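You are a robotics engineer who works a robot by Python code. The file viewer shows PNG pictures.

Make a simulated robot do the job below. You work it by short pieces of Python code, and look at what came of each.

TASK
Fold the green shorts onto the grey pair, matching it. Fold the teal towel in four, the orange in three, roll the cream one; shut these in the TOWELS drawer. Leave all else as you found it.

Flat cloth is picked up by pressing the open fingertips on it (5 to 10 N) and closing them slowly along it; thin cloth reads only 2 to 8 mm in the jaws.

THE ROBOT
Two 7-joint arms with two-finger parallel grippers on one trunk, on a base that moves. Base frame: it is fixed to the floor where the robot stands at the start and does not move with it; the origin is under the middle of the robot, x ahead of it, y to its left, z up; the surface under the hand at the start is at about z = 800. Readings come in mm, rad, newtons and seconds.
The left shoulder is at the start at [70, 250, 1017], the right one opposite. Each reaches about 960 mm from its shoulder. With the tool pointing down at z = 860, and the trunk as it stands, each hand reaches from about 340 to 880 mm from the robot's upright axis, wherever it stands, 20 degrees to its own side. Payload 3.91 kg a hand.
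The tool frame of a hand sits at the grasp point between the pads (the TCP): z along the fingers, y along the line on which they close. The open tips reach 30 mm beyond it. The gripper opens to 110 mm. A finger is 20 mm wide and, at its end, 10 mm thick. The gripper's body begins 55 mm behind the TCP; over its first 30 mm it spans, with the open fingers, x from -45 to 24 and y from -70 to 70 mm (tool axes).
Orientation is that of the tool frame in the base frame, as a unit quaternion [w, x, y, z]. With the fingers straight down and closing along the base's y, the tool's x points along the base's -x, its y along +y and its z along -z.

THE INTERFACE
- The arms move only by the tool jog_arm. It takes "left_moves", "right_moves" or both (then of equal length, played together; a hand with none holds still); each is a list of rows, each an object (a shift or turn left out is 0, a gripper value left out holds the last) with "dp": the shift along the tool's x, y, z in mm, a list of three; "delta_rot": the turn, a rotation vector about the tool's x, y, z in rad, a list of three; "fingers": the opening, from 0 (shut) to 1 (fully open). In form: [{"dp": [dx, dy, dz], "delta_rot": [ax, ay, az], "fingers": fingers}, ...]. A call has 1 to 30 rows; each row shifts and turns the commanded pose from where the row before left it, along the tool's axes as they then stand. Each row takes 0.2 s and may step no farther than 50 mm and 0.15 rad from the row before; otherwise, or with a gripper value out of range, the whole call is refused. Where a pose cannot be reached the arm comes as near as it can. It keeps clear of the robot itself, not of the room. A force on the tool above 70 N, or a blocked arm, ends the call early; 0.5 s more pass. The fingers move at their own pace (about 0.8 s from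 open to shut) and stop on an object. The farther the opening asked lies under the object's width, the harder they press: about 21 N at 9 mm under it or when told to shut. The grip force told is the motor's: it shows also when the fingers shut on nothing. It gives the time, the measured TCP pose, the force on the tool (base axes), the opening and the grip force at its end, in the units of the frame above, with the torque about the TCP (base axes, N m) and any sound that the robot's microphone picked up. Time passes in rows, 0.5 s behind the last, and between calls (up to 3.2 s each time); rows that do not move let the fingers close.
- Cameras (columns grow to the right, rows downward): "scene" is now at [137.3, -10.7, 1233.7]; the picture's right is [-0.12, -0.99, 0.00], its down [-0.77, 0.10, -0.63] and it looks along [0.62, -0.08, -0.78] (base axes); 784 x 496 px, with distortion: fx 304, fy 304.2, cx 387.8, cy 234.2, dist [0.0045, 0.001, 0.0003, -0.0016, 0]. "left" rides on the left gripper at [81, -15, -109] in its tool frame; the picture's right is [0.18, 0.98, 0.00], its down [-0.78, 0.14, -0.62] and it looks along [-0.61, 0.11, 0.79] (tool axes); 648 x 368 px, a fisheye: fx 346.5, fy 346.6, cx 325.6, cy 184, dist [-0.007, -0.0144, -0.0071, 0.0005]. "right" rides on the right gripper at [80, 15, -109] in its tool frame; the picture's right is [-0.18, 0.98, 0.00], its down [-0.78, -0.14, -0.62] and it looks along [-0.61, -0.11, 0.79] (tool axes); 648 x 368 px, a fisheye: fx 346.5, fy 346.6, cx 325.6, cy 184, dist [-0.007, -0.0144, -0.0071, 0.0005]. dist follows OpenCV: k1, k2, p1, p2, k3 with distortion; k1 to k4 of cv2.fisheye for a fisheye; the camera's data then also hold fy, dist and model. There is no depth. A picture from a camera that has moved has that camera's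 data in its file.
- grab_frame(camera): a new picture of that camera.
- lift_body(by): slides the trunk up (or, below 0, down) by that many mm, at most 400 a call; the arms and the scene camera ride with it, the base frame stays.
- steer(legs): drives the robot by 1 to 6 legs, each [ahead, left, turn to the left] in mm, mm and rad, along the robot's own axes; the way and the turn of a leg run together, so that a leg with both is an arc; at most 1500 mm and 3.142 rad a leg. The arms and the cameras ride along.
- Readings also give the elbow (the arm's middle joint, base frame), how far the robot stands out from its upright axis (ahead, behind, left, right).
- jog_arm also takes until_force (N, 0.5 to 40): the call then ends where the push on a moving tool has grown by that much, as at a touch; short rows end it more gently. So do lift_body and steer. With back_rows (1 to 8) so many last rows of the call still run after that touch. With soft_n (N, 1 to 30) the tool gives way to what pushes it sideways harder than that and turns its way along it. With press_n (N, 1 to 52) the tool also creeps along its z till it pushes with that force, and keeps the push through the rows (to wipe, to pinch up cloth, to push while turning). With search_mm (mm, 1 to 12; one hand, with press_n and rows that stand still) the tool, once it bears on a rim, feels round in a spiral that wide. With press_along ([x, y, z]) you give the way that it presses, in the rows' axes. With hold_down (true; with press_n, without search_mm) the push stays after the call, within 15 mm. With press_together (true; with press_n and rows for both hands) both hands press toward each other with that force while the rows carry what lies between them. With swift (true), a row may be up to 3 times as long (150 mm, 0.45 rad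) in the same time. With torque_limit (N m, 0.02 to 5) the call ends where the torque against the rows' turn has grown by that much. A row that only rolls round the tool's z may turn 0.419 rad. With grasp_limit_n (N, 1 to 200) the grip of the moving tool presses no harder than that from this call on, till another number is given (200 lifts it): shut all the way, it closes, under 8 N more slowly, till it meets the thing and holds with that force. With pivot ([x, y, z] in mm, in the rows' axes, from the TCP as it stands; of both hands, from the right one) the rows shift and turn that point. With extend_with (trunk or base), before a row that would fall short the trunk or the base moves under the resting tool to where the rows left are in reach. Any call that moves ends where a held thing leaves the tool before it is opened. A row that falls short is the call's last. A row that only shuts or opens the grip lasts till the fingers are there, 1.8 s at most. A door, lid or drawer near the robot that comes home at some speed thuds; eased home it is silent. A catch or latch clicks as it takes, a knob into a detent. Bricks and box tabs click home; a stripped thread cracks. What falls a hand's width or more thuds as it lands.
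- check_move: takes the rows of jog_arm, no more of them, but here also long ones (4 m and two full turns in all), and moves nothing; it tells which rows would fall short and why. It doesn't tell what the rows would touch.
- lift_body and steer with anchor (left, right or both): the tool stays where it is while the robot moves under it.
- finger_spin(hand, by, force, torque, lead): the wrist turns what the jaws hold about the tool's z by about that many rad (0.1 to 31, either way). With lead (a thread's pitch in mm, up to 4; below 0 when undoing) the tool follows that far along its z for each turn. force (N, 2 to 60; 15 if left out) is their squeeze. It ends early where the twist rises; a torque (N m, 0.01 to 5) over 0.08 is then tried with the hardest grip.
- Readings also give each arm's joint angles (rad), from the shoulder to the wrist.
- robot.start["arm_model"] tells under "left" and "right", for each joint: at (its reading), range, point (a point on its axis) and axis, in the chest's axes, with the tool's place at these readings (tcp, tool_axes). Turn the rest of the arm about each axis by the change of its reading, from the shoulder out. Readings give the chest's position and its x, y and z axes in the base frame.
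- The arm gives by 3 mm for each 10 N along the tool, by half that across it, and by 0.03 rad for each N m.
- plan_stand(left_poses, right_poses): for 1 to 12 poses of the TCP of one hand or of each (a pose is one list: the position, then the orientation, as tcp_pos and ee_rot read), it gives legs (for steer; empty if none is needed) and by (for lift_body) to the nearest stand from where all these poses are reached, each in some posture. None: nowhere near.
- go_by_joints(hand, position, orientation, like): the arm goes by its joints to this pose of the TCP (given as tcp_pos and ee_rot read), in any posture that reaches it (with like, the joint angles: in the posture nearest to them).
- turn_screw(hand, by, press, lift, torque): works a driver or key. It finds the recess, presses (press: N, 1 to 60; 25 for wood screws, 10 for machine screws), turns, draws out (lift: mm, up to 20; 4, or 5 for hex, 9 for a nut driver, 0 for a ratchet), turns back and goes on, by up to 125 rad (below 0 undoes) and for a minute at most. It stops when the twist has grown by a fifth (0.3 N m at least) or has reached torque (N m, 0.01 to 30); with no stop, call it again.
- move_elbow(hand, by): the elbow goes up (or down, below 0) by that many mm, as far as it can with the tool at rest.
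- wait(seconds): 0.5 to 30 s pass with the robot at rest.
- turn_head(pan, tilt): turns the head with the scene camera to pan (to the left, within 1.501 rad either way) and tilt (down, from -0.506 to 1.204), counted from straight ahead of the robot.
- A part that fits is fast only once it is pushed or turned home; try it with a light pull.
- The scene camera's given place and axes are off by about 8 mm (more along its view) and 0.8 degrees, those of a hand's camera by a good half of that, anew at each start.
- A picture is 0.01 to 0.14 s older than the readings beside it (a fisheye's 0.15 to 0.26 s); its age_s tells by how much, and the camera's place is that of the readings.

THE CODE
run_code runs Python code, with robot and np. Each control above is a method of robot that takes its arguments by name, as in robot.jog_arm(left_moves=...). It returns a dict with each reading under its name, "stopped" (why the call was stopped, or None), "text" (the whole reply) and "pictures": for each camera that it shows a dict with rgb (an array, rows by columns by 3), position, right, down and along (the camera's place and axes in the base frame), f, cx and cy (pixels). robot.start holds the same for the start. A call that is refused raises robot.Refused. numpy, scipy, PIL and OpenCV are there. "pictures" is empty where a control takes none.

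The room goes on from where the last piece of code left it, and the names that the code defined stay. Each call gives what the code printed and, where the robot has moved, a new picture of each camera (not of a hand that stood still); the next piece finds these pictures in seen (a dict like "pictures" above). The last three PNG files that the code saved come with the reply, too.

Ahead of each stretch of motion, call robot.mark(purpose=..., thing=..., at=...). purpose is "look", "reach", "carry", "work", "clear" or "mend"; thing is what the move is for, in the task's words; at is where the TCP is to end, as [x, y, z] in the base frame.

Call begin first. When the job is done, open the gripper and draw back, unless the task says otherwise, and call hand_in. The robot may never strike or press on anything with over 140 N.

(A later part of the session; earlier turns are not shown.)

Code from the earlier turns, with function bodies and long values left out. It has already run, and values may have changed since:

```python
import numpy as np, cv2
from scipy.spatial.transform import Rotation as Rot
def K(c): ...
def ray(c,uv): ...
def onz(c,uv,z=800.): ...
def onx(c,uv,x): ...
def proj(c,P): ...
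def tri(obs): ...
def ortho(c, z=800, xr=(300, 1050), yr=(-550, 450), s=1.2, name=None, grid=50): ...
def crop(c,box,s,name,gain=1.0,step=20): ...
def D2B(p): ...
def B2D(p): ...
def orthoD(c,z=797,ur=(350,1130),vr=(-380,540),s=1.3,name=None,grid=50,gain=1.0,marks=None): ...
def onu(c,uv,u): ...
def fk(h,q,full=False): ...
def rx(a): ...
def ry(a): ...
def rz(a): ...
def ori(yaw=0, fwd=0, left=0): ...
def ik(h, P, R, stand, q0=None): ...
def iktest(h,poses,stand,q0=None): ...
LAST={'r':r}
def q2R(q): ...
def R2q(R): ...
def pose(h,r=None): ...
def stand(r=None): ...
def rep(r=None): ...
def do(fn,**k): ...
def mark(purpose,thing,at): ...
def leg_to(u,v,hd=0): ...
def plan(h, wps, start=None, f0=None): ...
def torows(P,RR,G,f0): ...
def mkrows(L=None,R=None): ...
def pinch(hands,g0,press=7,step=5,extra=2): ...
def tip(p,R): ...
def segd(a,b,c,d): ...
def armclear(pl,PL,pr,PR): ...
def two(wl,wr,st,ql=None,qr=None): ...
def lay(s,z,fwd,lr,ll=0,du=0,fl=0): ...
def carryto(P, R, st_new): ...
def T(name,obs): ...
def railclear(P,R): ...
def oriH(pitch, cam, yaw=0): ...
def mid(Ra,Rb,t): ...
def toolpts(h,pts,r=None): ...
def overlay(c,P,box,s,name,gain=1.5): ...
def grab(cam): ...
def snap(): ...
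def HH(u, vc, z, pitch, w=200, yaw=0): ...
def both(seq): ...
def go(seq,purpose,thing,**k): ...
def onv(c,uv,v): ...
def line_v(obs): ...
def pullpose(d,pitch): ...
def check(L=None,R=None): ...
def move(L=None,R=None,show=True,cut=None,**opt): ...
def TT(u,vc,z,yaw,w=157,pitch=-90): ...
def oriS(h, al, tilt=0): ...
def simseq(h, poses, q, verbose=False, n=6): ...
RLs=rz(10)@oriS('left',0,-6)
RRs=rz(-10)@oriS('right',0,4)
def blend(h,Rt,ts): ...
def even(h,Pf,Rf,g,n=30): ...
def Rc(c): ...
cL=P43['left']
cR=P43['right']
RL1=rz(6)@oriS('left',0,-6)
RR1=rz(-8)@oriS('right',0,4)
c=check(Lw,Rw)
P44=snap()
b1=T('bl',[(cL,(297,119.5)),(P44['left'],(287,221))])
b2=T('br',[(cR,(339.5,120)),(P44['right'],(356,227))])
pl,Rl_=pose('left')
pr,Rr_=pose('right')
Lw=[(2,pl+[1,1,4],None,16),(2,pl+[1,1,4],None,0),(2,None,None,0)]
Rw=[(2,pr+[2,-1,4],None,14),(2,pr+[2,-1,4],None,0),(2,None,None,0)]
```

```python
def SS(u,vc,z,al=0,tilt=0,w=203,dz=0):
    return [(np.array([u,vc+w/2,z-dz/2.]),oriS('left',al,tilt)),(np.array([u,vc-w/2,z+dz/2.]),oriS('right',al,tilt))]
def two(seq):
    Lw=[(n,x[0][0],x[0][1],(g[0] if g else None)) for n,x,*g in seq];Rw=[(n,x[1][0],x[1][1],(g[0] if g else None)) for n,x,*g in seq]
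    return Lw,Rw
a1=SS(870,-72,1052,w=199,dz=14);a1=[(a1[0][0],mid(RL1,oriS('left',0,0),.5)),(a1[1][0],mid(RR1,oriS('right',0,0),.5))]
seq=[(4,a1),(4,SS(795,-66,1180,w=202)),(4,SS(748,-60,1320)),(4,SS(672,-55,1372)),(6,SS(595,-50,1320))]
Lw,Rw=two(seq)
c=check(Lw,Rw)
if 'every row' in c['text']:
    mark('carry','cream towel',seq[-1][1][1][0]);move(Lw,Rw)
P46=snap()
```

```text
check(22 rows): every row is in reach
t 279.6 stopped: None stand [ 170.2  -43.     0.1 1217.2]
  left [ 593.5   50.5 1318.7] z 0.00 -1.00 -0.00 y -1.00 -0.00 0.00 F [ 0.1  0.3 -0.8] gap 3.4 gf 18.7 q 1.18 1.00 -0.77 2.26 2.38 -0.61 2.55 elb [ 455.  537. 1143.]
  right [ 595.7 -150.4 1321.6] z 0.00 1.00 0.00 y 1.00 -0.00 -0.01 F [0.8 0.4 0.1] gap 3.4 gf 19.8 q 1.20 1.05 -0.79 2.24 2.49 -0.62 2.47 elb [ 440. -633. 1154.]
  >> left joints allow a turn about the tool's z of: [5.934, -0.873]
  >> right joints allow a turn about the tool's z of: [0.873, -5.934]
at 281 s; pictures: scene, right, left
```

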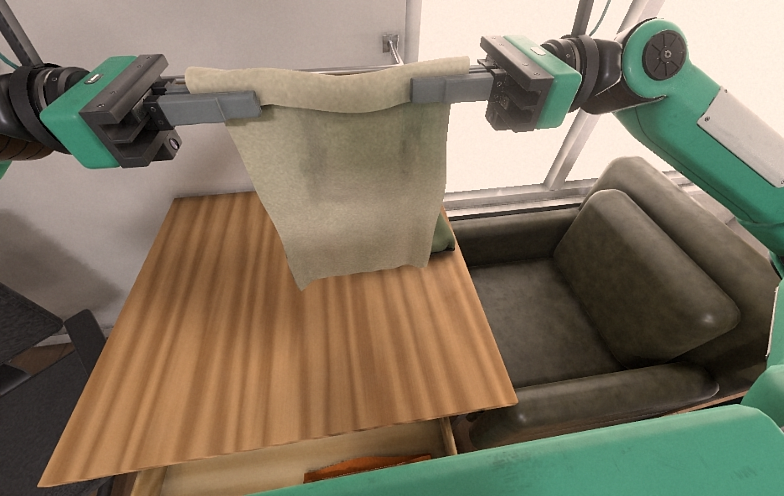

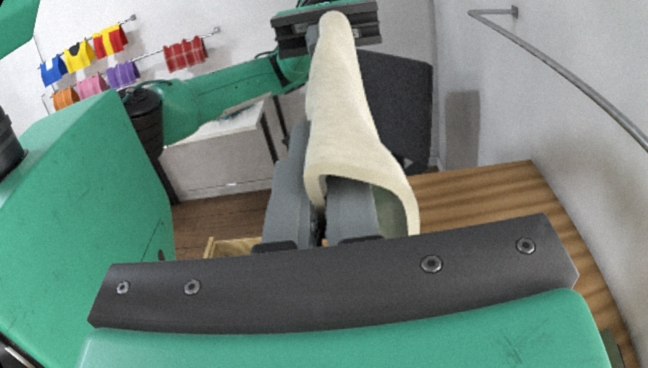

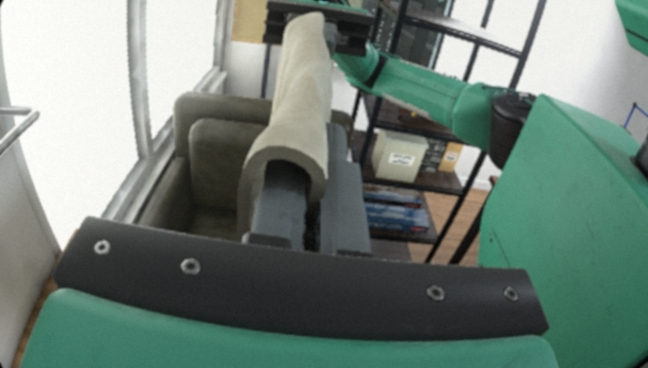

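```python
print(onu(P46['scene'],[(303,290),(428,265)],618).round())
mark('carry','cream towel',(485,108,1320))
r=do('steer',legs=[leg_to(60,258-45,0)]);rep(r)
pl,Rl_=pose('left');pr,Rr_=pose('right');c0_=(pl+pr)/2;print(c0_)
def wind(h,t,a0,a1,p0,p1,w0,w1):
    s=1 if h=='left' else -1
    return p0+(p1-p0)*t+[0,s*(w0+(w1-w0)*min(1,t*6))/2,0]
n=30;wts=np.ones(n);wts[0]=.55;wts[1]=.85;wts[-1]=.55;wts[-2]=.85;ts=np.r_[0,np.cumsum(wts)]/wts.sum()
p1=np.array([462,210,1135.]);AL1=240
TR={}
for h in ('left','right'):
    p,R=pose(h)
    P=np.array([wind(h,t,0,AL1,c0_,p1,pl[1]-pr[1],205) for t in ts]);P+=np.outer(np.clip(1-ts*4,0,1),p-P[0])
    RR=np.array([oriS(h,AL1*t,0) for t in ts]);dR=Rot.from_matrix(R@RR[0].T).as_rotvec()
    RR=np.array([Rot.from_rotvec(dR*max(0,1-4*t)).as_matrix()@Rk for t,Rk in zip(ts,RR)])
    TR[h]=(P,RR,np.zeros(n+1))
c=check(TR['left'],TR['right'])
```

```text
[[ 618.   56.  949.]
 [ 618. -176.  979.]]
t 283.0 stopped: None stand [  58.2  213.7   -0.1 1216.8]
  left [ 486.6  301.6 1318.5] z -0.00 -1.00 -0.00 y -1.00 0.00 0.00 F [-0.2  0.4 -0.8] gap 3.4 gf 18.5 q 1.18 1.00 -0.77 2.25 2.39 -0.61 2.55 elb [ 348.  790. 1143.]
  right [ 488.   100.2 1320.5] z 0.00 1.00 0.00 y 1.00 -0.00 -0.01 F [ 0.9  0.5 -0.2] gap 3.4 gf 19.5 q 1.20 1.05 -0.79 2.24 2.49 -0.62 2.47 elb [ 329. -378. 1153.]
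[ 487.3  200.9 1319.5]
check(30 rows): every row is in reach
at 283 s; pictures: scene, right, left
```

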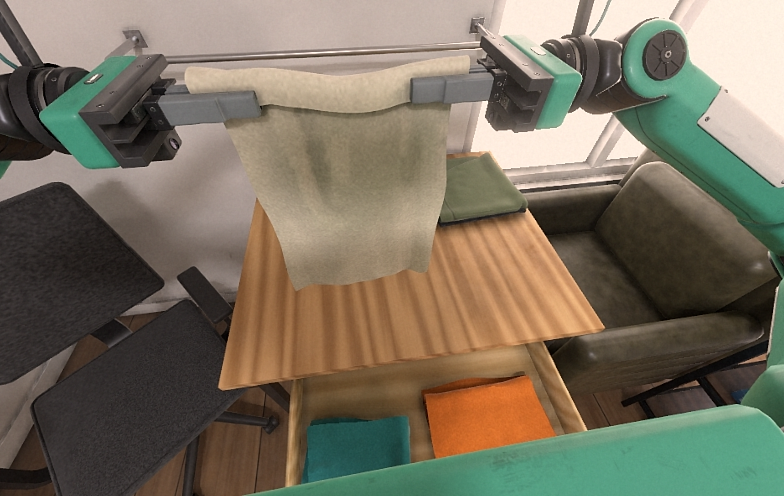

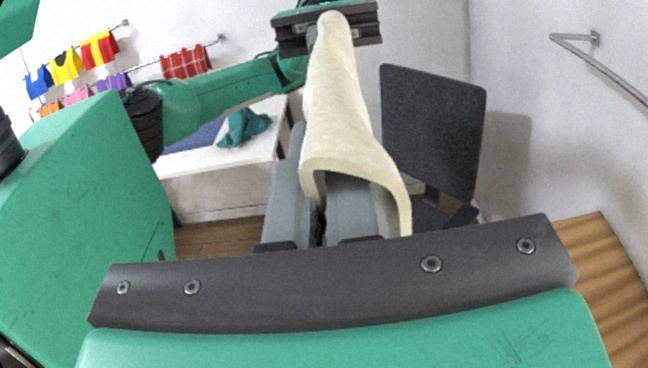

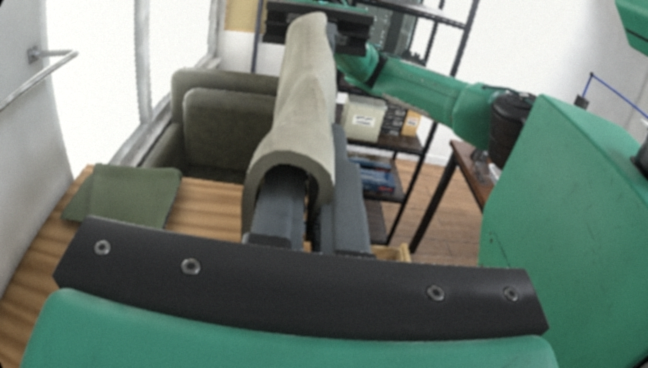

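```python
p1=np.array([462,210,1105.])
for h in ('left','right'):
    p,R=pose(h)
    P=np.array([wind(h,t,0,AL1,c0_,p1,pl[1]-pr[1],205) for t in ts]);P+=np.outer(np.clip(1-ts*4,0,1),p-P[0])
    TR[h]=(P,TR[h][1],np.zeros(n+1))
c=check(TR['left'],TR['right'])
if 'every row' in c['text']:
    mark('work','roll the cream towel',TR['right'][0][-1]);move(TR['left'],TR['right'])
P47=snap()
crop(P47['scene'],(180,150,600,450),2.6,'s.png',step=20)
```

```text
check(30 rows): every row is in reach
t 292.1 stopped: None stand [  58.2  213.7   -0.1 1217.7]
  left [ 459.9  314.  1104.8] z 0.00 -1.00 0.00 y 0.50 0.00 0.86 F [-0.2 -0.8 -1. ] gap 3.4 gf 18.0 q 0.16 0.44 -0.10 2.31 1.85 -1.20 -1.79 elb [208. 631. 863.]
  right [ 459.9  109.5 1105.9] z 0.01 1.00 -0.00 y -0.50 -0.00 -0.87 F [ 0.6  1.6 -0.2] gap 3.6 gf 20.1 q 0.17 0.46 -0.12 2.31 1.85 -1.19 -1.79 elb [ 208. -214.  867.]
  >> left joints allow a turn about the tool's z of: [1.222, -5.585]
  >> right joints allow a turn about the tool's z of: [5.585, -1.222]
at 293 s; pictures: scene, right, left, s.png
```

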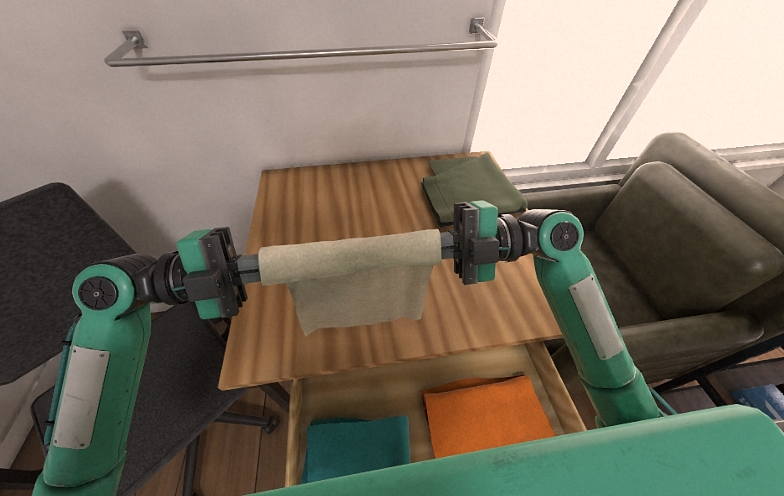

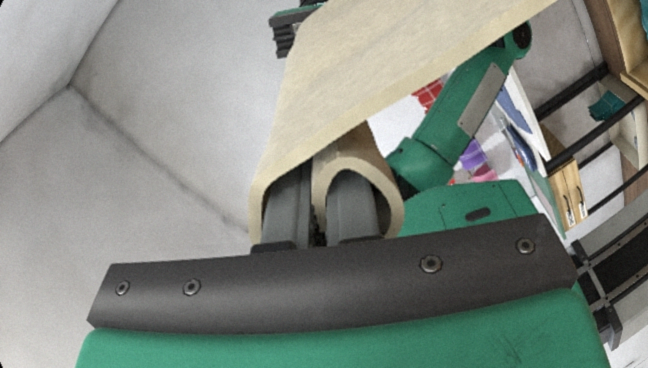

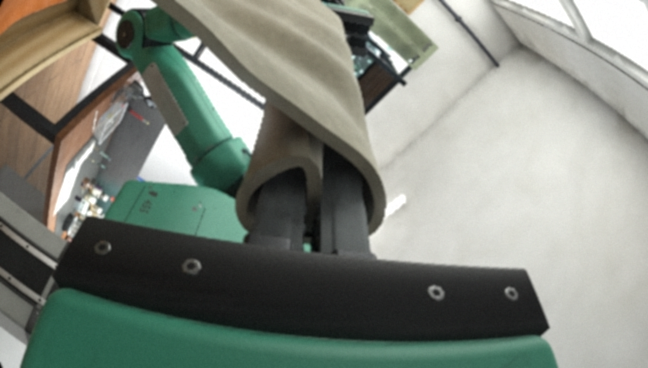

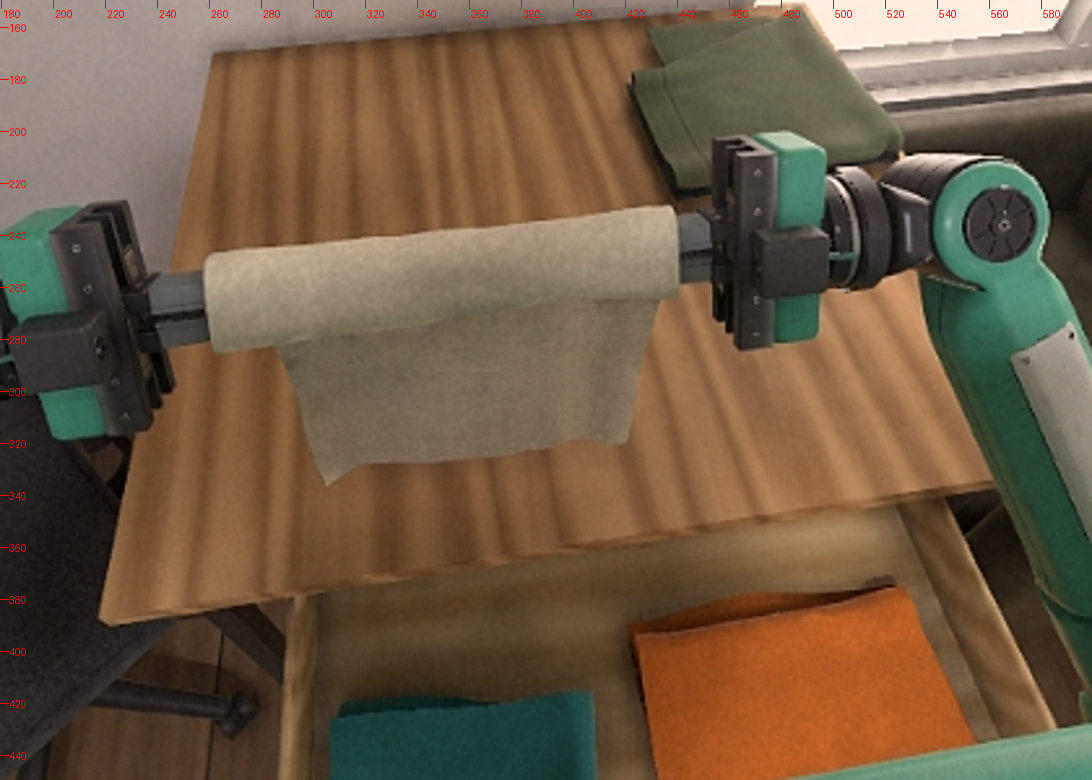

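```python
print(onu(P47['scene'],[(305,335),(360,327),(420,320)],478).round())
print('shorts corner',B2D(onz(P47['scene'],[(440,222),(423,178)],835)).round())
# finger profile from the right camera (plane x=+10 of the tool)
c=P44['right'];
def toolpt(c,uv,x=10,h='right',pR=None):
    p,R=pR;o=R.T@(B2D(np.array(c['position']))-p);d=B2D(ray(c,uv))@R
    return o+d*((x-o[0])/d[:,0])[:,None]
pR=(np.array([939.9,-172.8,1010.4]),RR1)
print(toolpt(c,[(356,113),(378,113),(387,142),(399,144),(425,226),(372,238),(392,236),(430,229)],pR=pR).round(1))
print(toolpt(c,[(284,124),(264,129),(256,161),(244,166),(222,238),(266,246)],pR=pR).round(1))
seq=[(3,SS(468,212,1065,252,0,205)),(4,SS(525,212,975,264,0,205)),(4,SS(615,212,895,266,10,203)),(3,SS(675,212,855,266,23,198)),(3,SS(712,212,838,266,30,194))]
Lw,Rw=two(seq);c=check(Lw,Rw)
st=tuple(stand())
for h,i in (('left',0),('right',1)):
    q=np.array(LAST['r'][h+'_joint angles']);iktest(h,[s[1][i] for s in seq],st,q)
```

```text
[[478. 330. 825.]
 [478. 215. 825.]
 [478.  85. 817.]]
shorts corner [[740. -28. 835.]
 [933. -25. 835.]]
[[ 10.   16.7  32.2]
 [ 10.   26.3  29. ]
 [ 10.   26.4   3.7]
 [ 10.   30.6   1.1]
 [ 10.   30.5 -42.6]
 [ 10.   15.3 -44.2]
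 [ 10.   20.8 -44.5]
 [ 10.   31.6 -44. ]]
[[ 10.  -16.8  32.9]
 [ 10.  -26.3  31.5]
 [ 10.  -25.6   4.6]
 [ 10.  -30.3   2.3]
 [ 10.  -30.4 -37. ]
 [ 10.  -15.  -42.3]]
check(17 rows): every row is in reach
left [ 468.   314.5 1065. ] err 0 0.00 q 0.10 0.40 -0.11 2.24 1.82 -1.24 -2.12 elbow [187. 619. 852.]
left [525.  314.5 975. ] err 0 0.00 q 0.10 0.32 -0.14 1.95 1.82 -1.32 -2.61 elbow [190. 591. 842.]
left [615.  313.5 895. ] err 0 0.00 q 0.29 0.31 -0.24 1.60 1.71 -1.38 -2.79 elbow [261. 583. 858.]
left [675. 311. 855.] err 0 0.00 q 0.46 0.30 -0.35 1.39 1.54 -1.39 -2.80 elbow [319. 579. 884.]
left [712. 309. 838.] err 0 0.00 q 0.57 0.28 -0.42 1.25 1.46 -1.39 -2.81 elbow [355. 570. 904.]
right [ 468.   109.5 1065. ] err 0 0.00 q 0.09 0.42 -0.10 2.23 1.86 -1.24 -2.14 elbow [ 184. -195.  856.]
right [525.  109.5 975. ] err 0 0.00 q 0.10 0.34 -0.14 1.94 1.85 -1.33 -2.61 elbow [ 188. -164.  845.]
right [615.  110.5 895. ] err 0 0.00 q 0.30 0.32 -0.24 1.59 1.73 -1.38 -2.80 elbow [ 259. -156.  860.]
right [675. 113. 855.] err 0 0.00 q 0.47 0.32 -0.35 1.38 1.56 -1.39 -2.81 elbow [ 318. -152.  886.]
right [712. 115. 838.] err 0 0.00 q 0.58 0.29 -0.42 1.24 1.47 -1.39 -2.83 elbow [ 354. -142.  906.]
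at 293 s; pictures: scene
```

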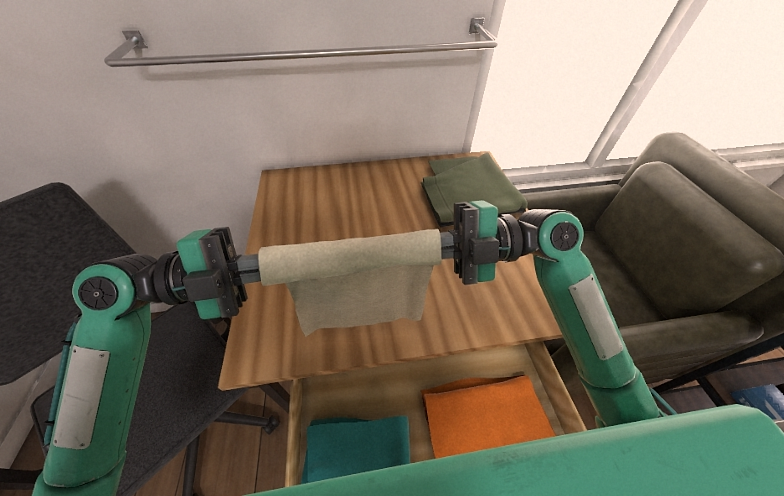

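```python
mark('work','roll the cream towel',(712,115,838))
r=do('lift_body',by=30);rep(r)
seq=[(3,SS(447,212,1088,250,0,205)),(2,SS(478,212,1045,257,0,205)),(3,SS(535,212,970,264,0,205)),(4,SS(620,212,893,266,10,203)),(3,SS(678,212,856,266,23,198)),(3,SS(712,212,839,266,30,194))]
Lw,Rw=two(seq);c=check(Lw,Rw)
st=tuple(stand())
iktest('right',[s[1][1] for s in seq],st,np.array(LAST['r']['right_joint angles']))
if 'every row' in c['text']:
    move(Lw,Rw)
P48=snap()
crop(P48['scene'],(220,170,540,400),3.4,'s.png',step=20)
```

```text
t 294.3 stopped: None stand [  58.2  213.7   -0.1 1246.8]
  left [ 460.6  314.  1135. ] z -0.00 -1.00 0.00 y 0.50 0.00 0.86 F [-0.3 -0.5 -0.9] gap 3.4 gf 18.1 q 0.16 0.44 -0.10 2.31 1.84 -1.21 -1.78 elb [209. 630. 892.]
  right [ 460.5  109.5 1135.4] z 0.01 1.00 -0.00 y -0.50 0.00 -0.87 F [ 0.6  1.  -0.1] gap 3.6 gf 20.5 q 0.17 0.46 -0.12 2.31 1.85 -1.19 -1.79 elb [ 209. -214.  896.]
check(18 rows): every row is in reach
right [ 447.   109.5 1088. ] err 0 0.00 q 0.03 0.43 -0.09 2.28 1.85 -1.23 -2.12 elbow [ 161. -198.  884.]
right [ 478.   109.5 1045. ] err 0 0.00 q 0.04 0.38 -0.11 2.14 1.85 -1.28 -2.37 elbow [ 163. -181.  877.]
right [535.  109.5 970. ] err 0 0.00 q 0.10 0.32 -0.15 1.85 1.85 -1.35 -2.71 elbow [ 186. -156.  871.]
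right [620.  110.5 893. ] err 0 0.00 q 0.29 0.30 -0.24 1.51 1.72 -1.39 -2.88 elbow [ 259. -148.  887.]
right [678. 113. 856.] err 0 0.00 q 0.46 0.30 -0.35 1.31 1.55 -1.39 -2.88 elbow [ 317. -144.  912.]
right [712. 115. 839.] err 0 0.00 q 0.56 0.28 -0.42 1.18 1.46 -1.38 -2.89 elbow [ 352. -135.  931.]
t 298.9 stopped: None stand [  58.2  213.7   -0.1 1246.7]
  left [713.  309.6 840.7] z -0.00 -0.87 -0.50 y 0.06 -0.50 0.87 F [-0.6 -0.3 -1. ] gap 3.4 gf 18.2 q 0.55 0.28 -0.40 1.21 1.45 -1.38 -2.88 elb [349. 563. 928.]
  right [711.3 116.5 840.2] z -0.00 0.87 -0.49 y -0.06 -0.49 -0.87 F [0.4 0.4 0.3] gap 3.4 gf 20.0 q 0.56 0.28 -0.42 1.21 1.47 -1.37 -2.88 elb [ 349. -140.  929.]
  >> left joints allow a turn about the tool's z of: [0.0, -5.934]
  >> right joints allow a turn about the tool's z of: [5.934, 0.0]
at 299 s; pictures: scene, right, left, s.png
```

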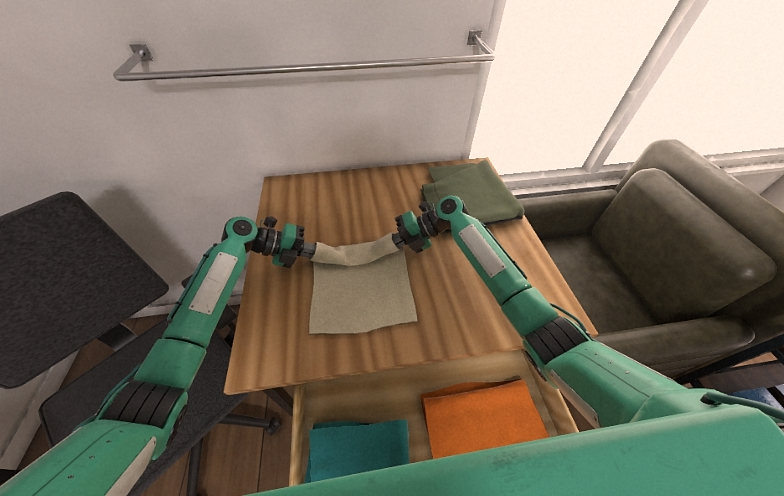

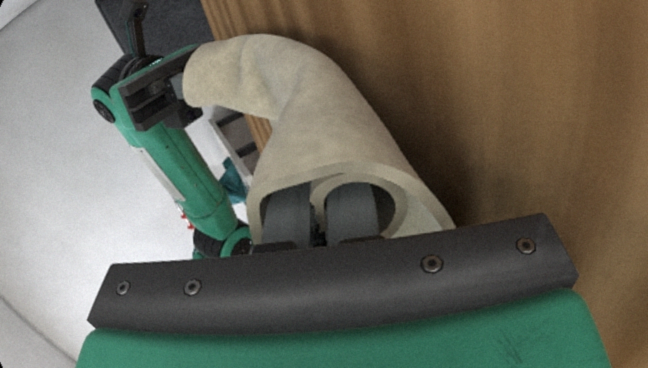

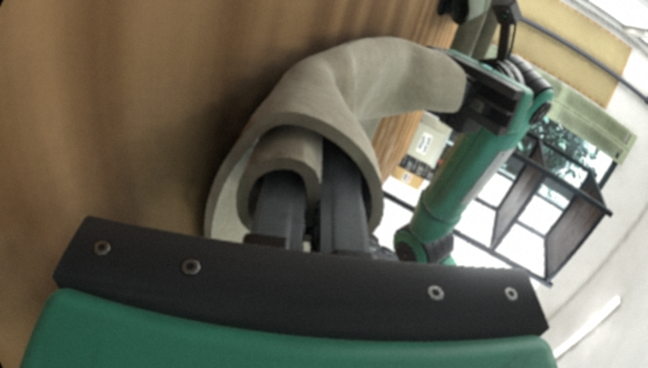

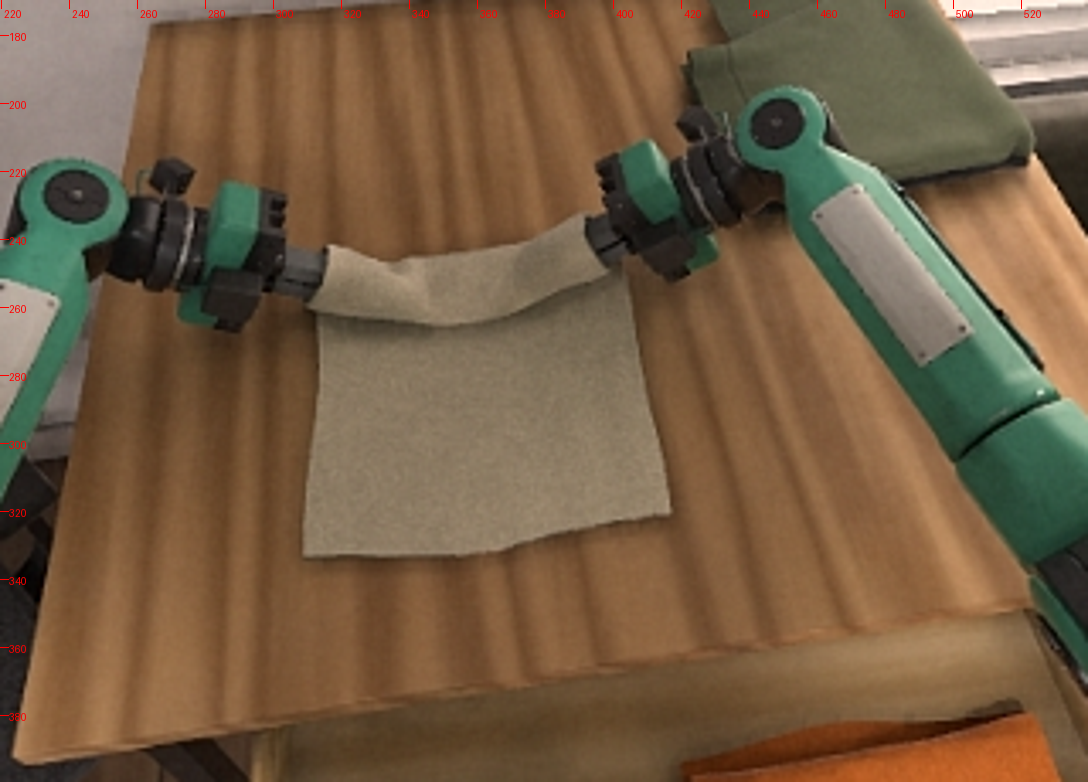

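```python
pl,Rl_=pose('left');pr,Rr_=pose('right')
mark('clear','cream towel',pr+[-6,-68,6])
def outp(p,s): return [(3,p,None,9),(1,p,None,9),(3,p+[-2,s*24,3],None,9),(5,p+[-6,s*68,6],None,9)]
r=move(outp(pl,1),outp(pr,-1))
P49=snap()
crop(P49['scene'],(220,170,540,400),3.4,'s.png',step=20)
```

```text
t 307.0 stopped: None stand [  58.2  213.7   -0.1 1246.7]
  left [706.9 378.1 846.7] z -0.00 -0.86 -0.50 y 0.07 -0.50 0.86 F [-0.2 -0.1 -0.9] gap 9.0 gf 0.1 q 0.53 0.37 -0.35 1.23 1.51 -1.46 -2.92 elb [338. 600. 933.]
  right [706.1  48.3 846.5] z -0.00 0.87 -0.50 y -0.07 -0.50 -0.86 F [0.6 0.4 0.6] gap 9.5 gf 0.1 q 0.54 0.37 -0.37 1.22 1.52 -1.45 -2.92 elb [ 338. -176.  935.]
  >> left joints allow a turn about the tool's z of: [0.0, -5.934]
  >> right joints allow a turn about the tool's z of: [5.934, 0.0]
at 307 s; pictures: scene, right, left, s.png
```

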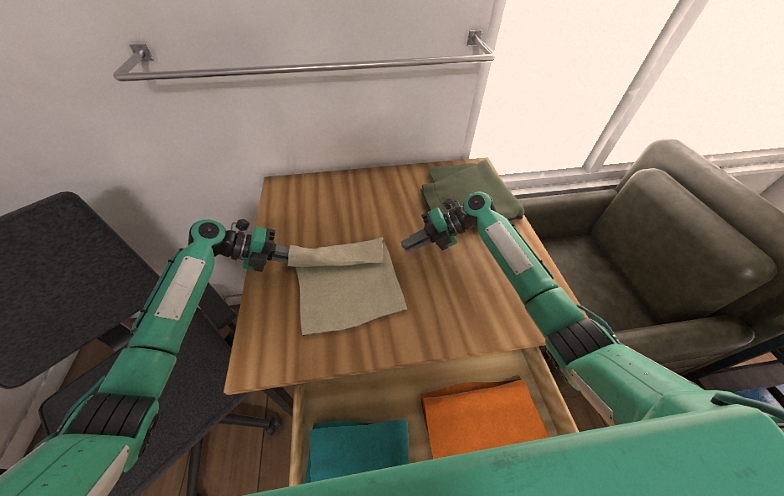

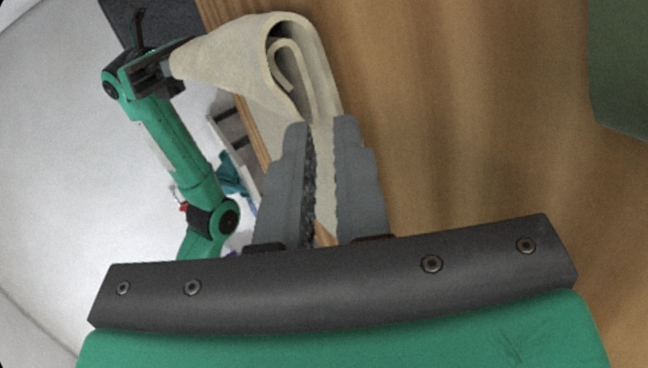

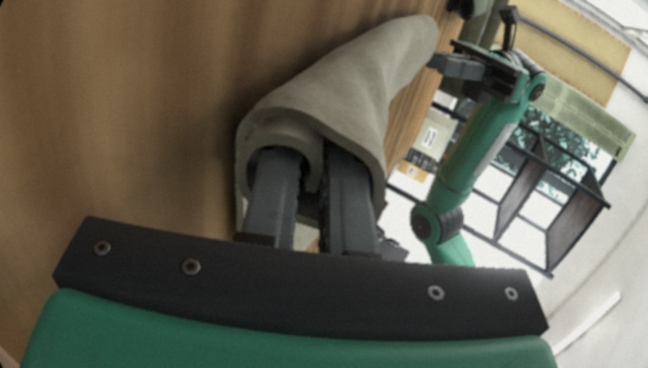

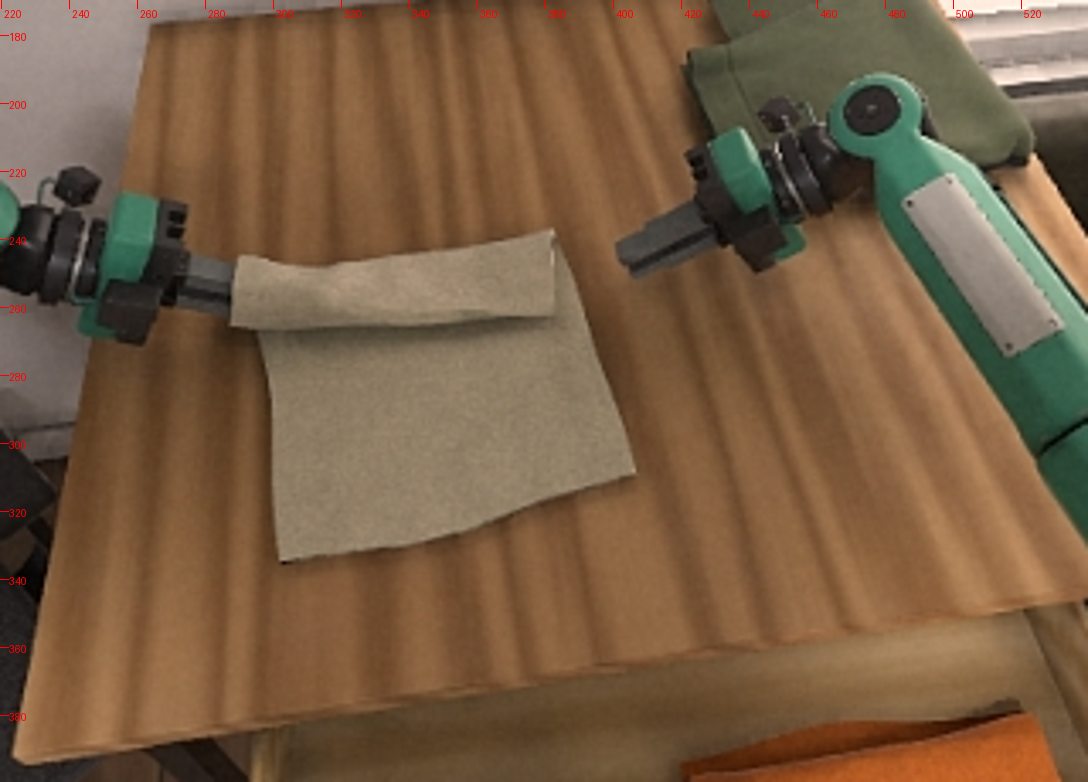

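```python
cS=P49['scene']
print('tail',B2D(onz(cS,[(302,335),(350,327),(406,309)],801)).round())
orthoD(cS,812,(420,800),(60,460),2.4,'o.png',grid=20)
crop(P49['right'],(160,0,400,160),4.5,'r.png',step=20)
crop(P49['left'],(200,0,470,260),3.6,'l.png',step=20)
T('far top right',[(cS,(382,238)),(P49['right'],(285,13))])
T('near right',[(cS,(383,262)),(P49['right'],(303,120))])
for v_ in (130,140,150): print(v_,onv(P49['right'],[(285,13),(264,45),(270,80),(303,120),(325,60),(340,110),(278,38),(292,90)],v_).round()[:,[0,2]].tolist())
```

```text
tail [[505. 347. 801.]
 [507. 239. 801.]
 [532. 104. 801.]]
far top right [757.5 131.4 808.7] [2.5 2.5]
near right [678.2 143.7 810.5] [7.9 7.9]
130 [[760.0, 811.0], [747.0, 828.0], [726.0, 832.0], [693.0, 820.0], [724.0, 795.0], [688.0, 794.0], [747.0, 819.0], [714.0, 821.0]]
140 [[758.0, 807.0], [744.0, 825.0], [723.0, 829.0], [688.0, 817.0], [720.0, 790.0], [682.0, 789.0], [745.0, 816.0], [710.0, 818.0]]
150 [[757.0, 803.0], [742.0, 823.0], [719.0, 826.0], [683.0, 813.0], [717.0, 785.0], [677.0, 784.0], [743.0, 813.0], [707.0, 814.0]]
at 307 s; pictures: o.png, r.png, l.png
```

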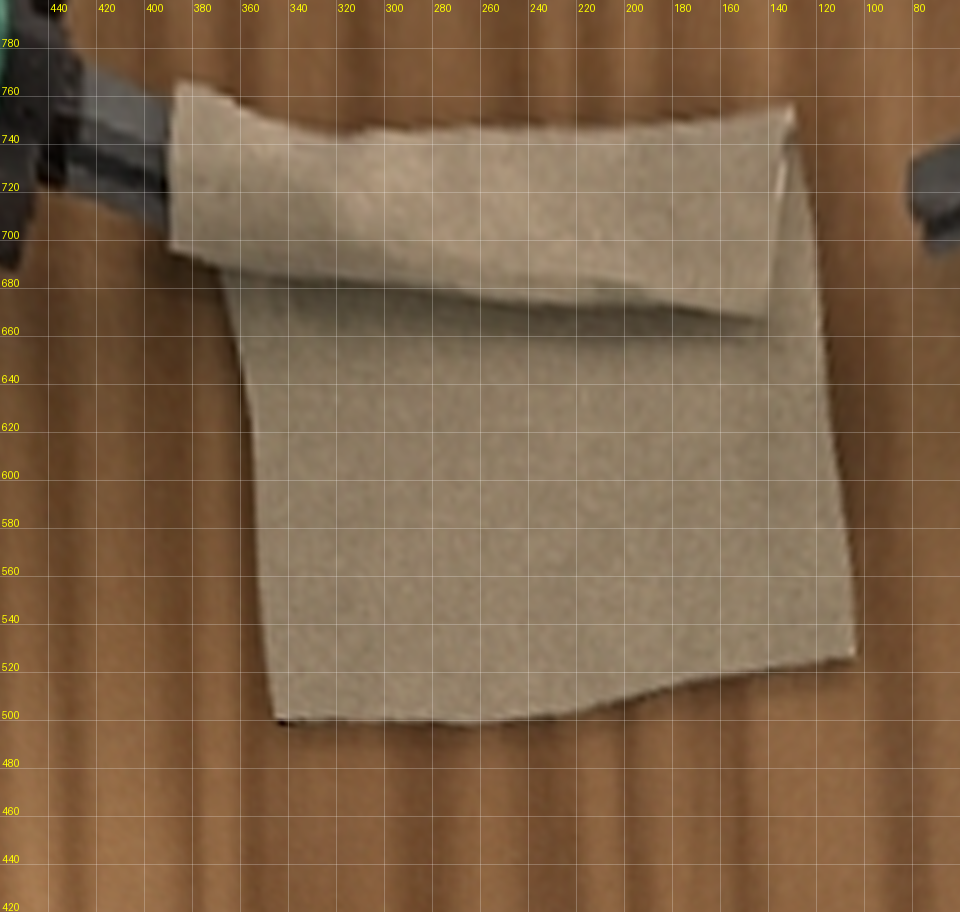

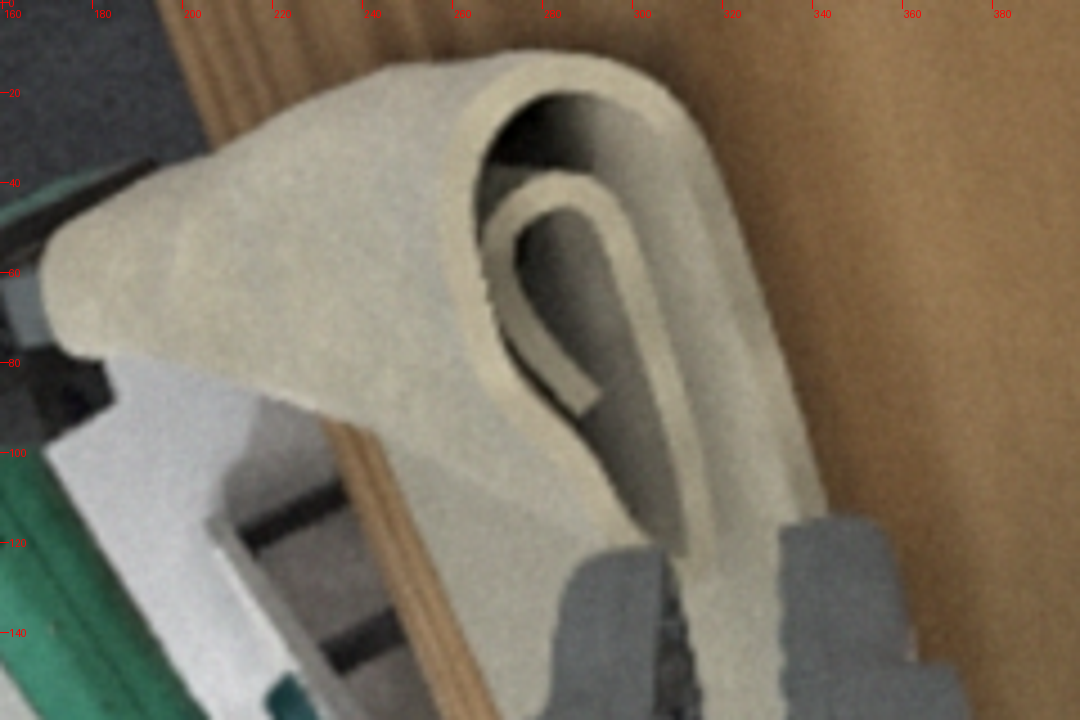

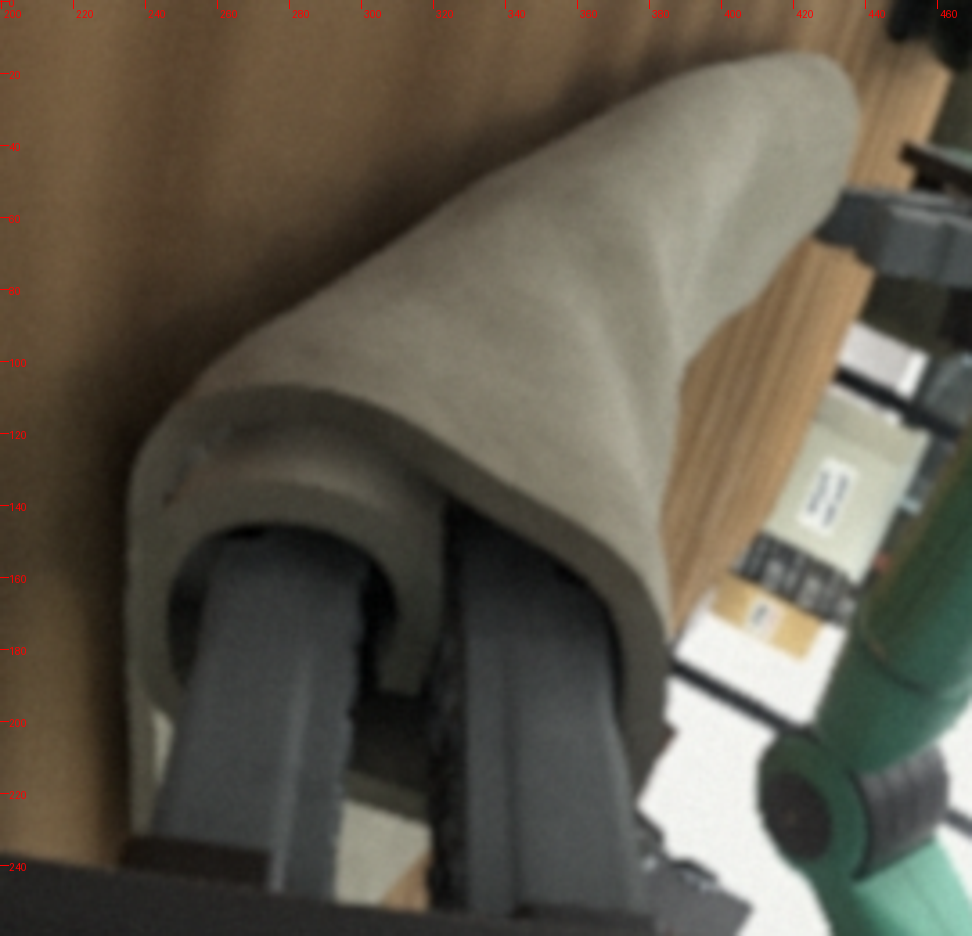

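```python
def plate(h,C,zeta,pitch,yaw):
    # TCP pose with the outer face of the lower finger (jaws fully open) touching point C at tool depth zeta
    R=oriH(pitch,1 if h=='left' else -1,yaw);up=R[:,1]*np.sign(R[2,1])
    off=np.interp(zeta,[0,14],[70.5,66])
    return np.array(C,float)-zeta*R[:,2]+off*up,R
pp,Rp=plate('right',(690,212,811),30,-25,6.5);print(pp)
pr,Rr_=pose('right')
Rw=[(3,(695,62,888),mid(Rr_,Rp,.2),30),(7,(680,170,918),mid(Rr_,Rp,.82),100),(3,pp+[0,0,22],Rp,110),(1,pp+[0,0,12],Rp,110)]
c=check(None,Rw)
st=tuple(stand());iktest('right',[(w[1],w[2]) for w in Rw],st,np.array(LAST['r']['right_joint angles']))
for u_,z_ in ((735,821),(500,830)):
  for h,v_ in (('left',320),('right',197)):
    iktest(h,[plate(h,(u_,v_,z_),-40 if u_>600 else 30,-8,6.5)],st,np.array(LAST['r'][h+'_joint angles']))
```

```text
[690.7 212.1 883.5]
check(14 rows): every row is in reach
right [695.  62. 888.] err 0 0.00 q 0.40 0.38 -0.28 1.52 1.37 -1.25 -2.60 elbow [ 292. -177.  912.]
right [680. 170. 918.] err 0 0.00 q 0.07 -0.28 -0.16 1.89 0.06 -0.93 -1.92 elbow [177.  81. 867.]
right [690.7 212.1 905.5] err 0 0.00 q 0.06 -0.37 -0.28 1.76 -0.46 -0.78 -1.46 elbow [173. 117. 879.]
right [690.7 212.1 895.5] err 0 0.00 q 0.06 -0.37 -0.28 1.74 -0.46 -0.76 -1.45 elbow [171. 115. 878.]
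left [784.1 325.6 885.2] err 0 0.00 q 0.21 -0.37 0.01 1.47 -0.87 -0.29 -1.07 elbow [228. 322. 887.]
right [784.1 202.6 885.2] err 0 0.00 q 0.23 -0.37 -0.11 1.40 -0.54 -0.25 -1.37 elbow [233. 114. 890.]
left [479.6 317.7 899.5] err 0 0.00 q -0.65 -0.37 -0.30 2.16 -1.22 -0.21 -0.81 elbow [-77. 317. 939.]
right [479.6 194.7 899.5] err 0 0.00 q -0.63 -0.37 -0.39 2.11 -0.55 -0.16 -1.54 elbow [-74. 120. 937.]
at 307 s; pictures: scene
```

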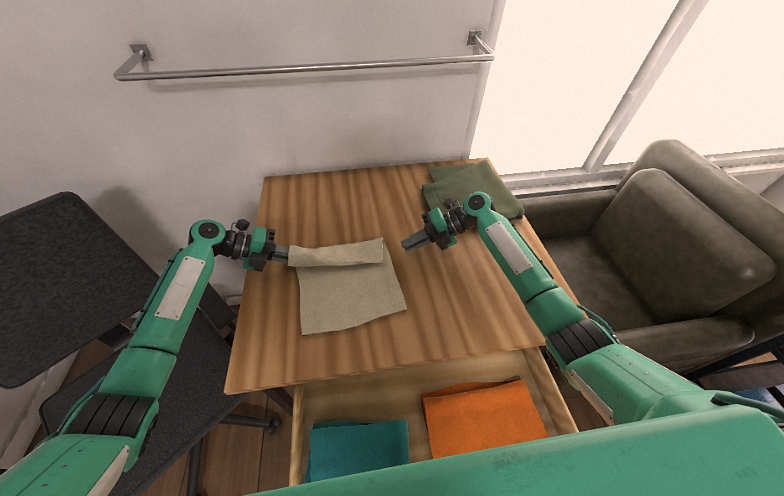

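```python
for q3 in (-0.8,-1.1):
  print('q3',q3)
  q0=np.array([0.9,0.6,q3,1.25,1.8,-1.4,-2.7])
  q=iktest('right',[pose('right')]+[(w[1],w[2]) for w in Rw[:3]]+[plate('right',(735,197,821),-40,-8,6.5),plate('right',(620,185,825),30,-8,6.5),plate('right',(490,170,830),30,-8,6.5)],st,q0)
```

```text
q3 -0.8
right [706.1  48.3 846.5] err 0 0.00 q 0.67 0.55 -0.74 1.19 1.85 -1.23 -2.96 elbow [ 357. -230.  983.]
right [695.  62. 888.] err 0 0.00 q 0.56 0.64 -0.70 1.52 1.68 -0.93 -2.58 elbow [ 316. -263.  978.]
right [680. 170. 918.] err 0 0.00 q 0.15 0.00 -0.39 1.89 0.02 -0.92 -1.53 elbow [209. -27. 855.]
right [690.7 212.1 905.5] err 0 0.00 q 0.10 -0.26 -0.38 1.76 -0.47 -0.84 -1.30 elbow [189.  75. 867.]
right [784.1 202.6 885.2] err 0 0.00 q 0.24 -0.32 -0.18 1.40 -0.65 -0.29 -1.19 elbow [238.  95. 884.]
right [599.6 182.7 894.5] err 0 0.00 q -0.24 -0.24 -0.35 1.92 -0.66 -0.36 -1.23 elbow [ 58.  70. 867.]
right [469.6 167.7 899.5] err 0 0.00 q -0.61 -0.21 -0.42 2.16 -0.84 -0.24 -1.13 elbow [-78.  60. 917.]
q3 -1.1
right [706.1  48.3 846.5] err 0 0.00 q 0.69 0.57 -0.81 1.19 1.90 -1.20 -2.97 elbow [ 360. -237.  992.]
right [695.  62. 888.] err 0 0.00 q 0.60 0.67 -0.78 1.52 1.74 -0.88 -2.59 elbow [ 321. -273.  991.]
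right [680. 170. 918.] err 0 0.00 q 0.18 0.07 -0.44 1.89 0.01 -0.92 -1.43 elbow [219. -51. 858.]
right [690.7 212.1 905.5] err 0 0.00 q 0.14 -0.19 -0.44 1.76 -0.47 -0.88 -1.21 elbow [201.  49. 862.]
right [784.1 202.6 885.2] err 0 0.00 q 0.25 -0.27 -0.24 1.40 -0.72 -0.32 -1.05 elbow [242.  79. 880.]
right [599.6 182.7 894.5] err 0 0.00 q -0.22 -0.19 -0.39 1.92 -0.74 -0.40 -1.10 elbow [ 64.  50. 861.]
right [469.6 167.7 899.5] err 0 0.00 q -0.60 -0.19 -0.43 2.16 -0.90 -0.26 -1.06 elbow [-75.  52. 913.]
at 307 s; pictures: none, as the robot has not moved
```

```python
mark('reach','cream towel',pp)
r=move(None,Rw)
if not r['stopped']:
    p,R=pose('right')
    P=np.array([p+(pp-p)*[1,1,0]*min(1,i/2)+[0,0,-2.5*i] for i in range(8)])
    r=move(None,(P,np.array([R]*8),np.full(8,110.)),until_force=2.0)
P50=snap()
crop(P50['scene'],(220,170,540,400),3.4,'s.png',step=20)
```

```text
t 311.6 stopped: None stand [  58.2  213.7   -0.1 1246.6]
  left [706.9 378.7 846.5] z -0.00 -0.87 -0.50 y 0.07 -0.50 0.86 F [-0.4 -0.1 -0.9] gap 9.0 gf 0.1 q 0.54 0.37 -0.35 1.22 1.51 -1.46 -2.92 elb [339. 600. 933.]
  right [691.2 212.5 894.6] z 0.90 0.10 -0.42 y -0.42 -0.05 -0.91 F [ 0.5 -0.1  0.8] gap 110.0 gf 0.0 q 0.15 -0.14 -0.49 1.75 -0.50 -0.88 -1.13 elb [205.  30. 859.]
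  >> right joints allow a turn about the tool's z of: [0.0, -3.84]
t 313.2 stopped: stopped in row 5 (right hand): the force on the tool changed by as much as was asked; the commanded pose now lies on the row's line, as far along as the tool got stand [  58.2  213.7   -0.1 1246.6]
  left [707.  378.6 846.5] z -0.00 -0.87 -0.50 y 0.07 -0.50 0.86 F [-0.3 -0.1 -0.9] gap 9.0 gf 0.1 q 0.54 0.37 -0.35 1.22 1.51 -1.46 -2.92 elb [339. 599. 933.]
  right [690.2 211.8 886.9] z 0.90 0.10 -0.42 y -0.42 -0.05 -0.91 F [ 0.5 -0.4  2.2] gap 109.5 gf 0.0 q 0.14 -0.14 -0.49 1.74 -0.50 -0.86 -1.12 elb [203.  28. 859.]
  >> right joints allow a turn about the tool's z of: [0.0, -3.84]
  >> stopped in row 5 (right hand): the force on the tool changed by as much as was asked; the commanded pose now lies on the row's line, as far along as the tool got
at 313 s; pictures: scene, right, s.png
```

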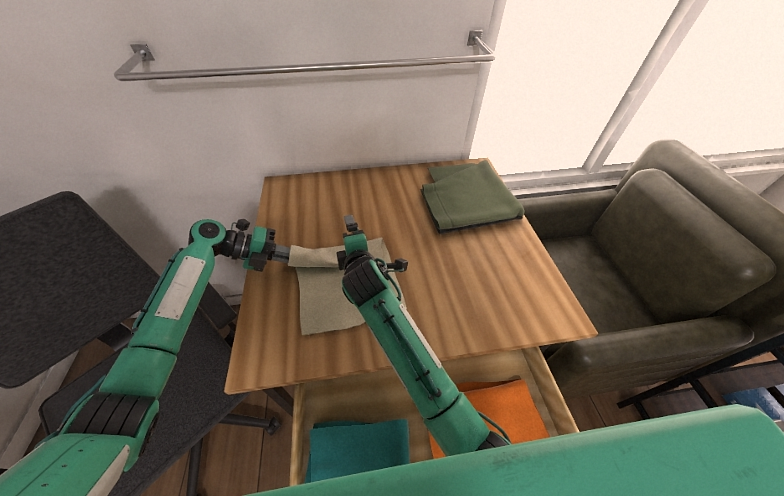

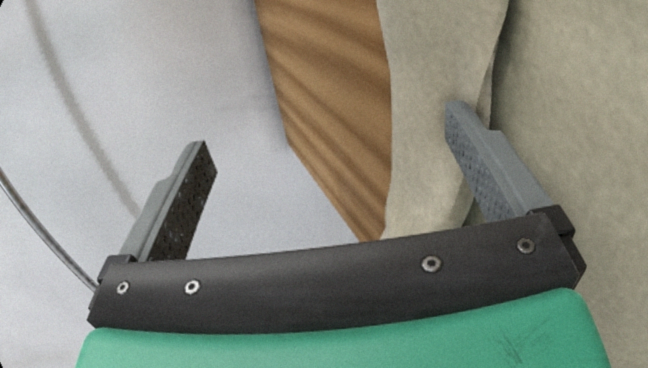

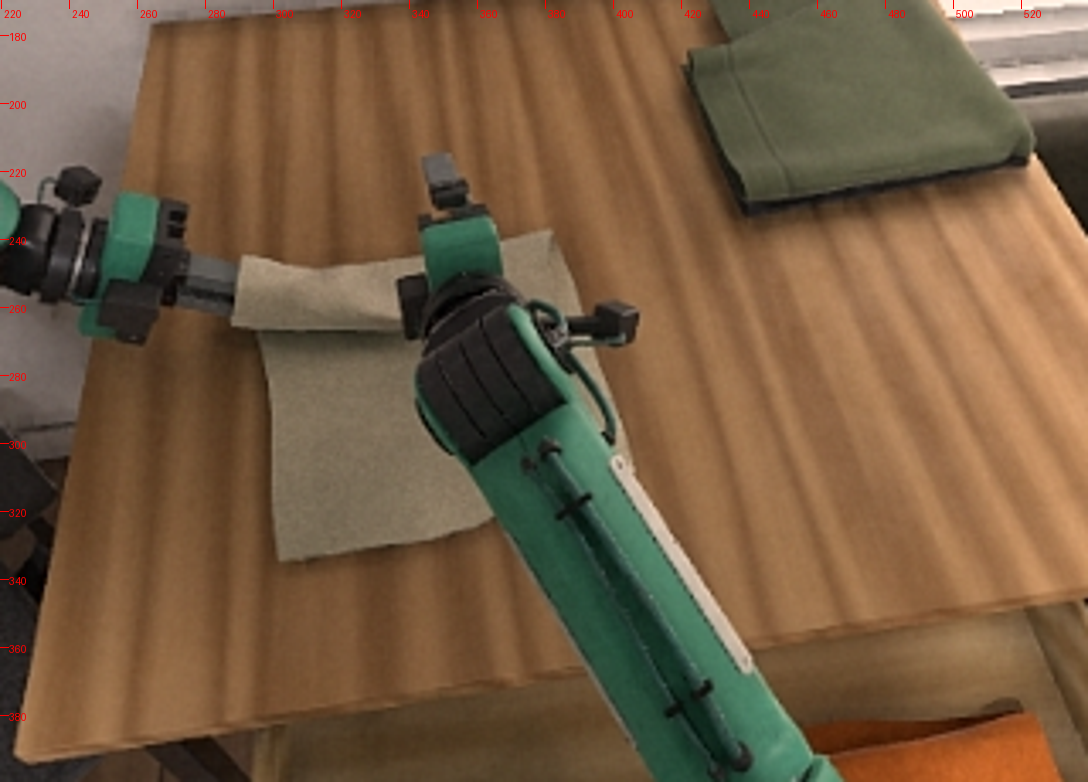

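```python
pl,Rl_=pose('left')
mark('clear','cream towel',pl+[0,58,2])
r=move([(2,pl+[0,15,0],None,9),(5,pl+[0,58,2],None,9)],None)
P51=snap()
crop(P51['scene'],(220,170,540,400),3.4,'s.png',step=20)
crop(P51['left'],(220,0,470,200),4,'l.png',step=20)
```

```text
t 315.4 stopped: None stand [  58.2  213.7   -0.1 1246.6]
  left [706.9 435.9 848.4] z -0.00 -0.87 -0.50 y 0.07 -0.50 0.86 F [-0.4  0.2 -0.8] gap 9.0 gf 0.1 q 0.54 0.43 -0.30 1.18 1.56 -1.52 -2.98 elb [335. 625. 943.]
  right [690.2 211.8 887. ] z 0.90 0.10 -0.42 y -0.42 -0.05 -0.91 F [ 0.4 -0.3  2.3] gap 109.5 gf 0.1 q 0.14 -0.14 -0.49 1.74 -0.50 -0.86 -1.12 elb [202.  27. 859.]
  >> left joints allow a turn about the tool's z of: [0.0, -5.934]
at 315 s; pictures: scene, left, s.png, l.png
```

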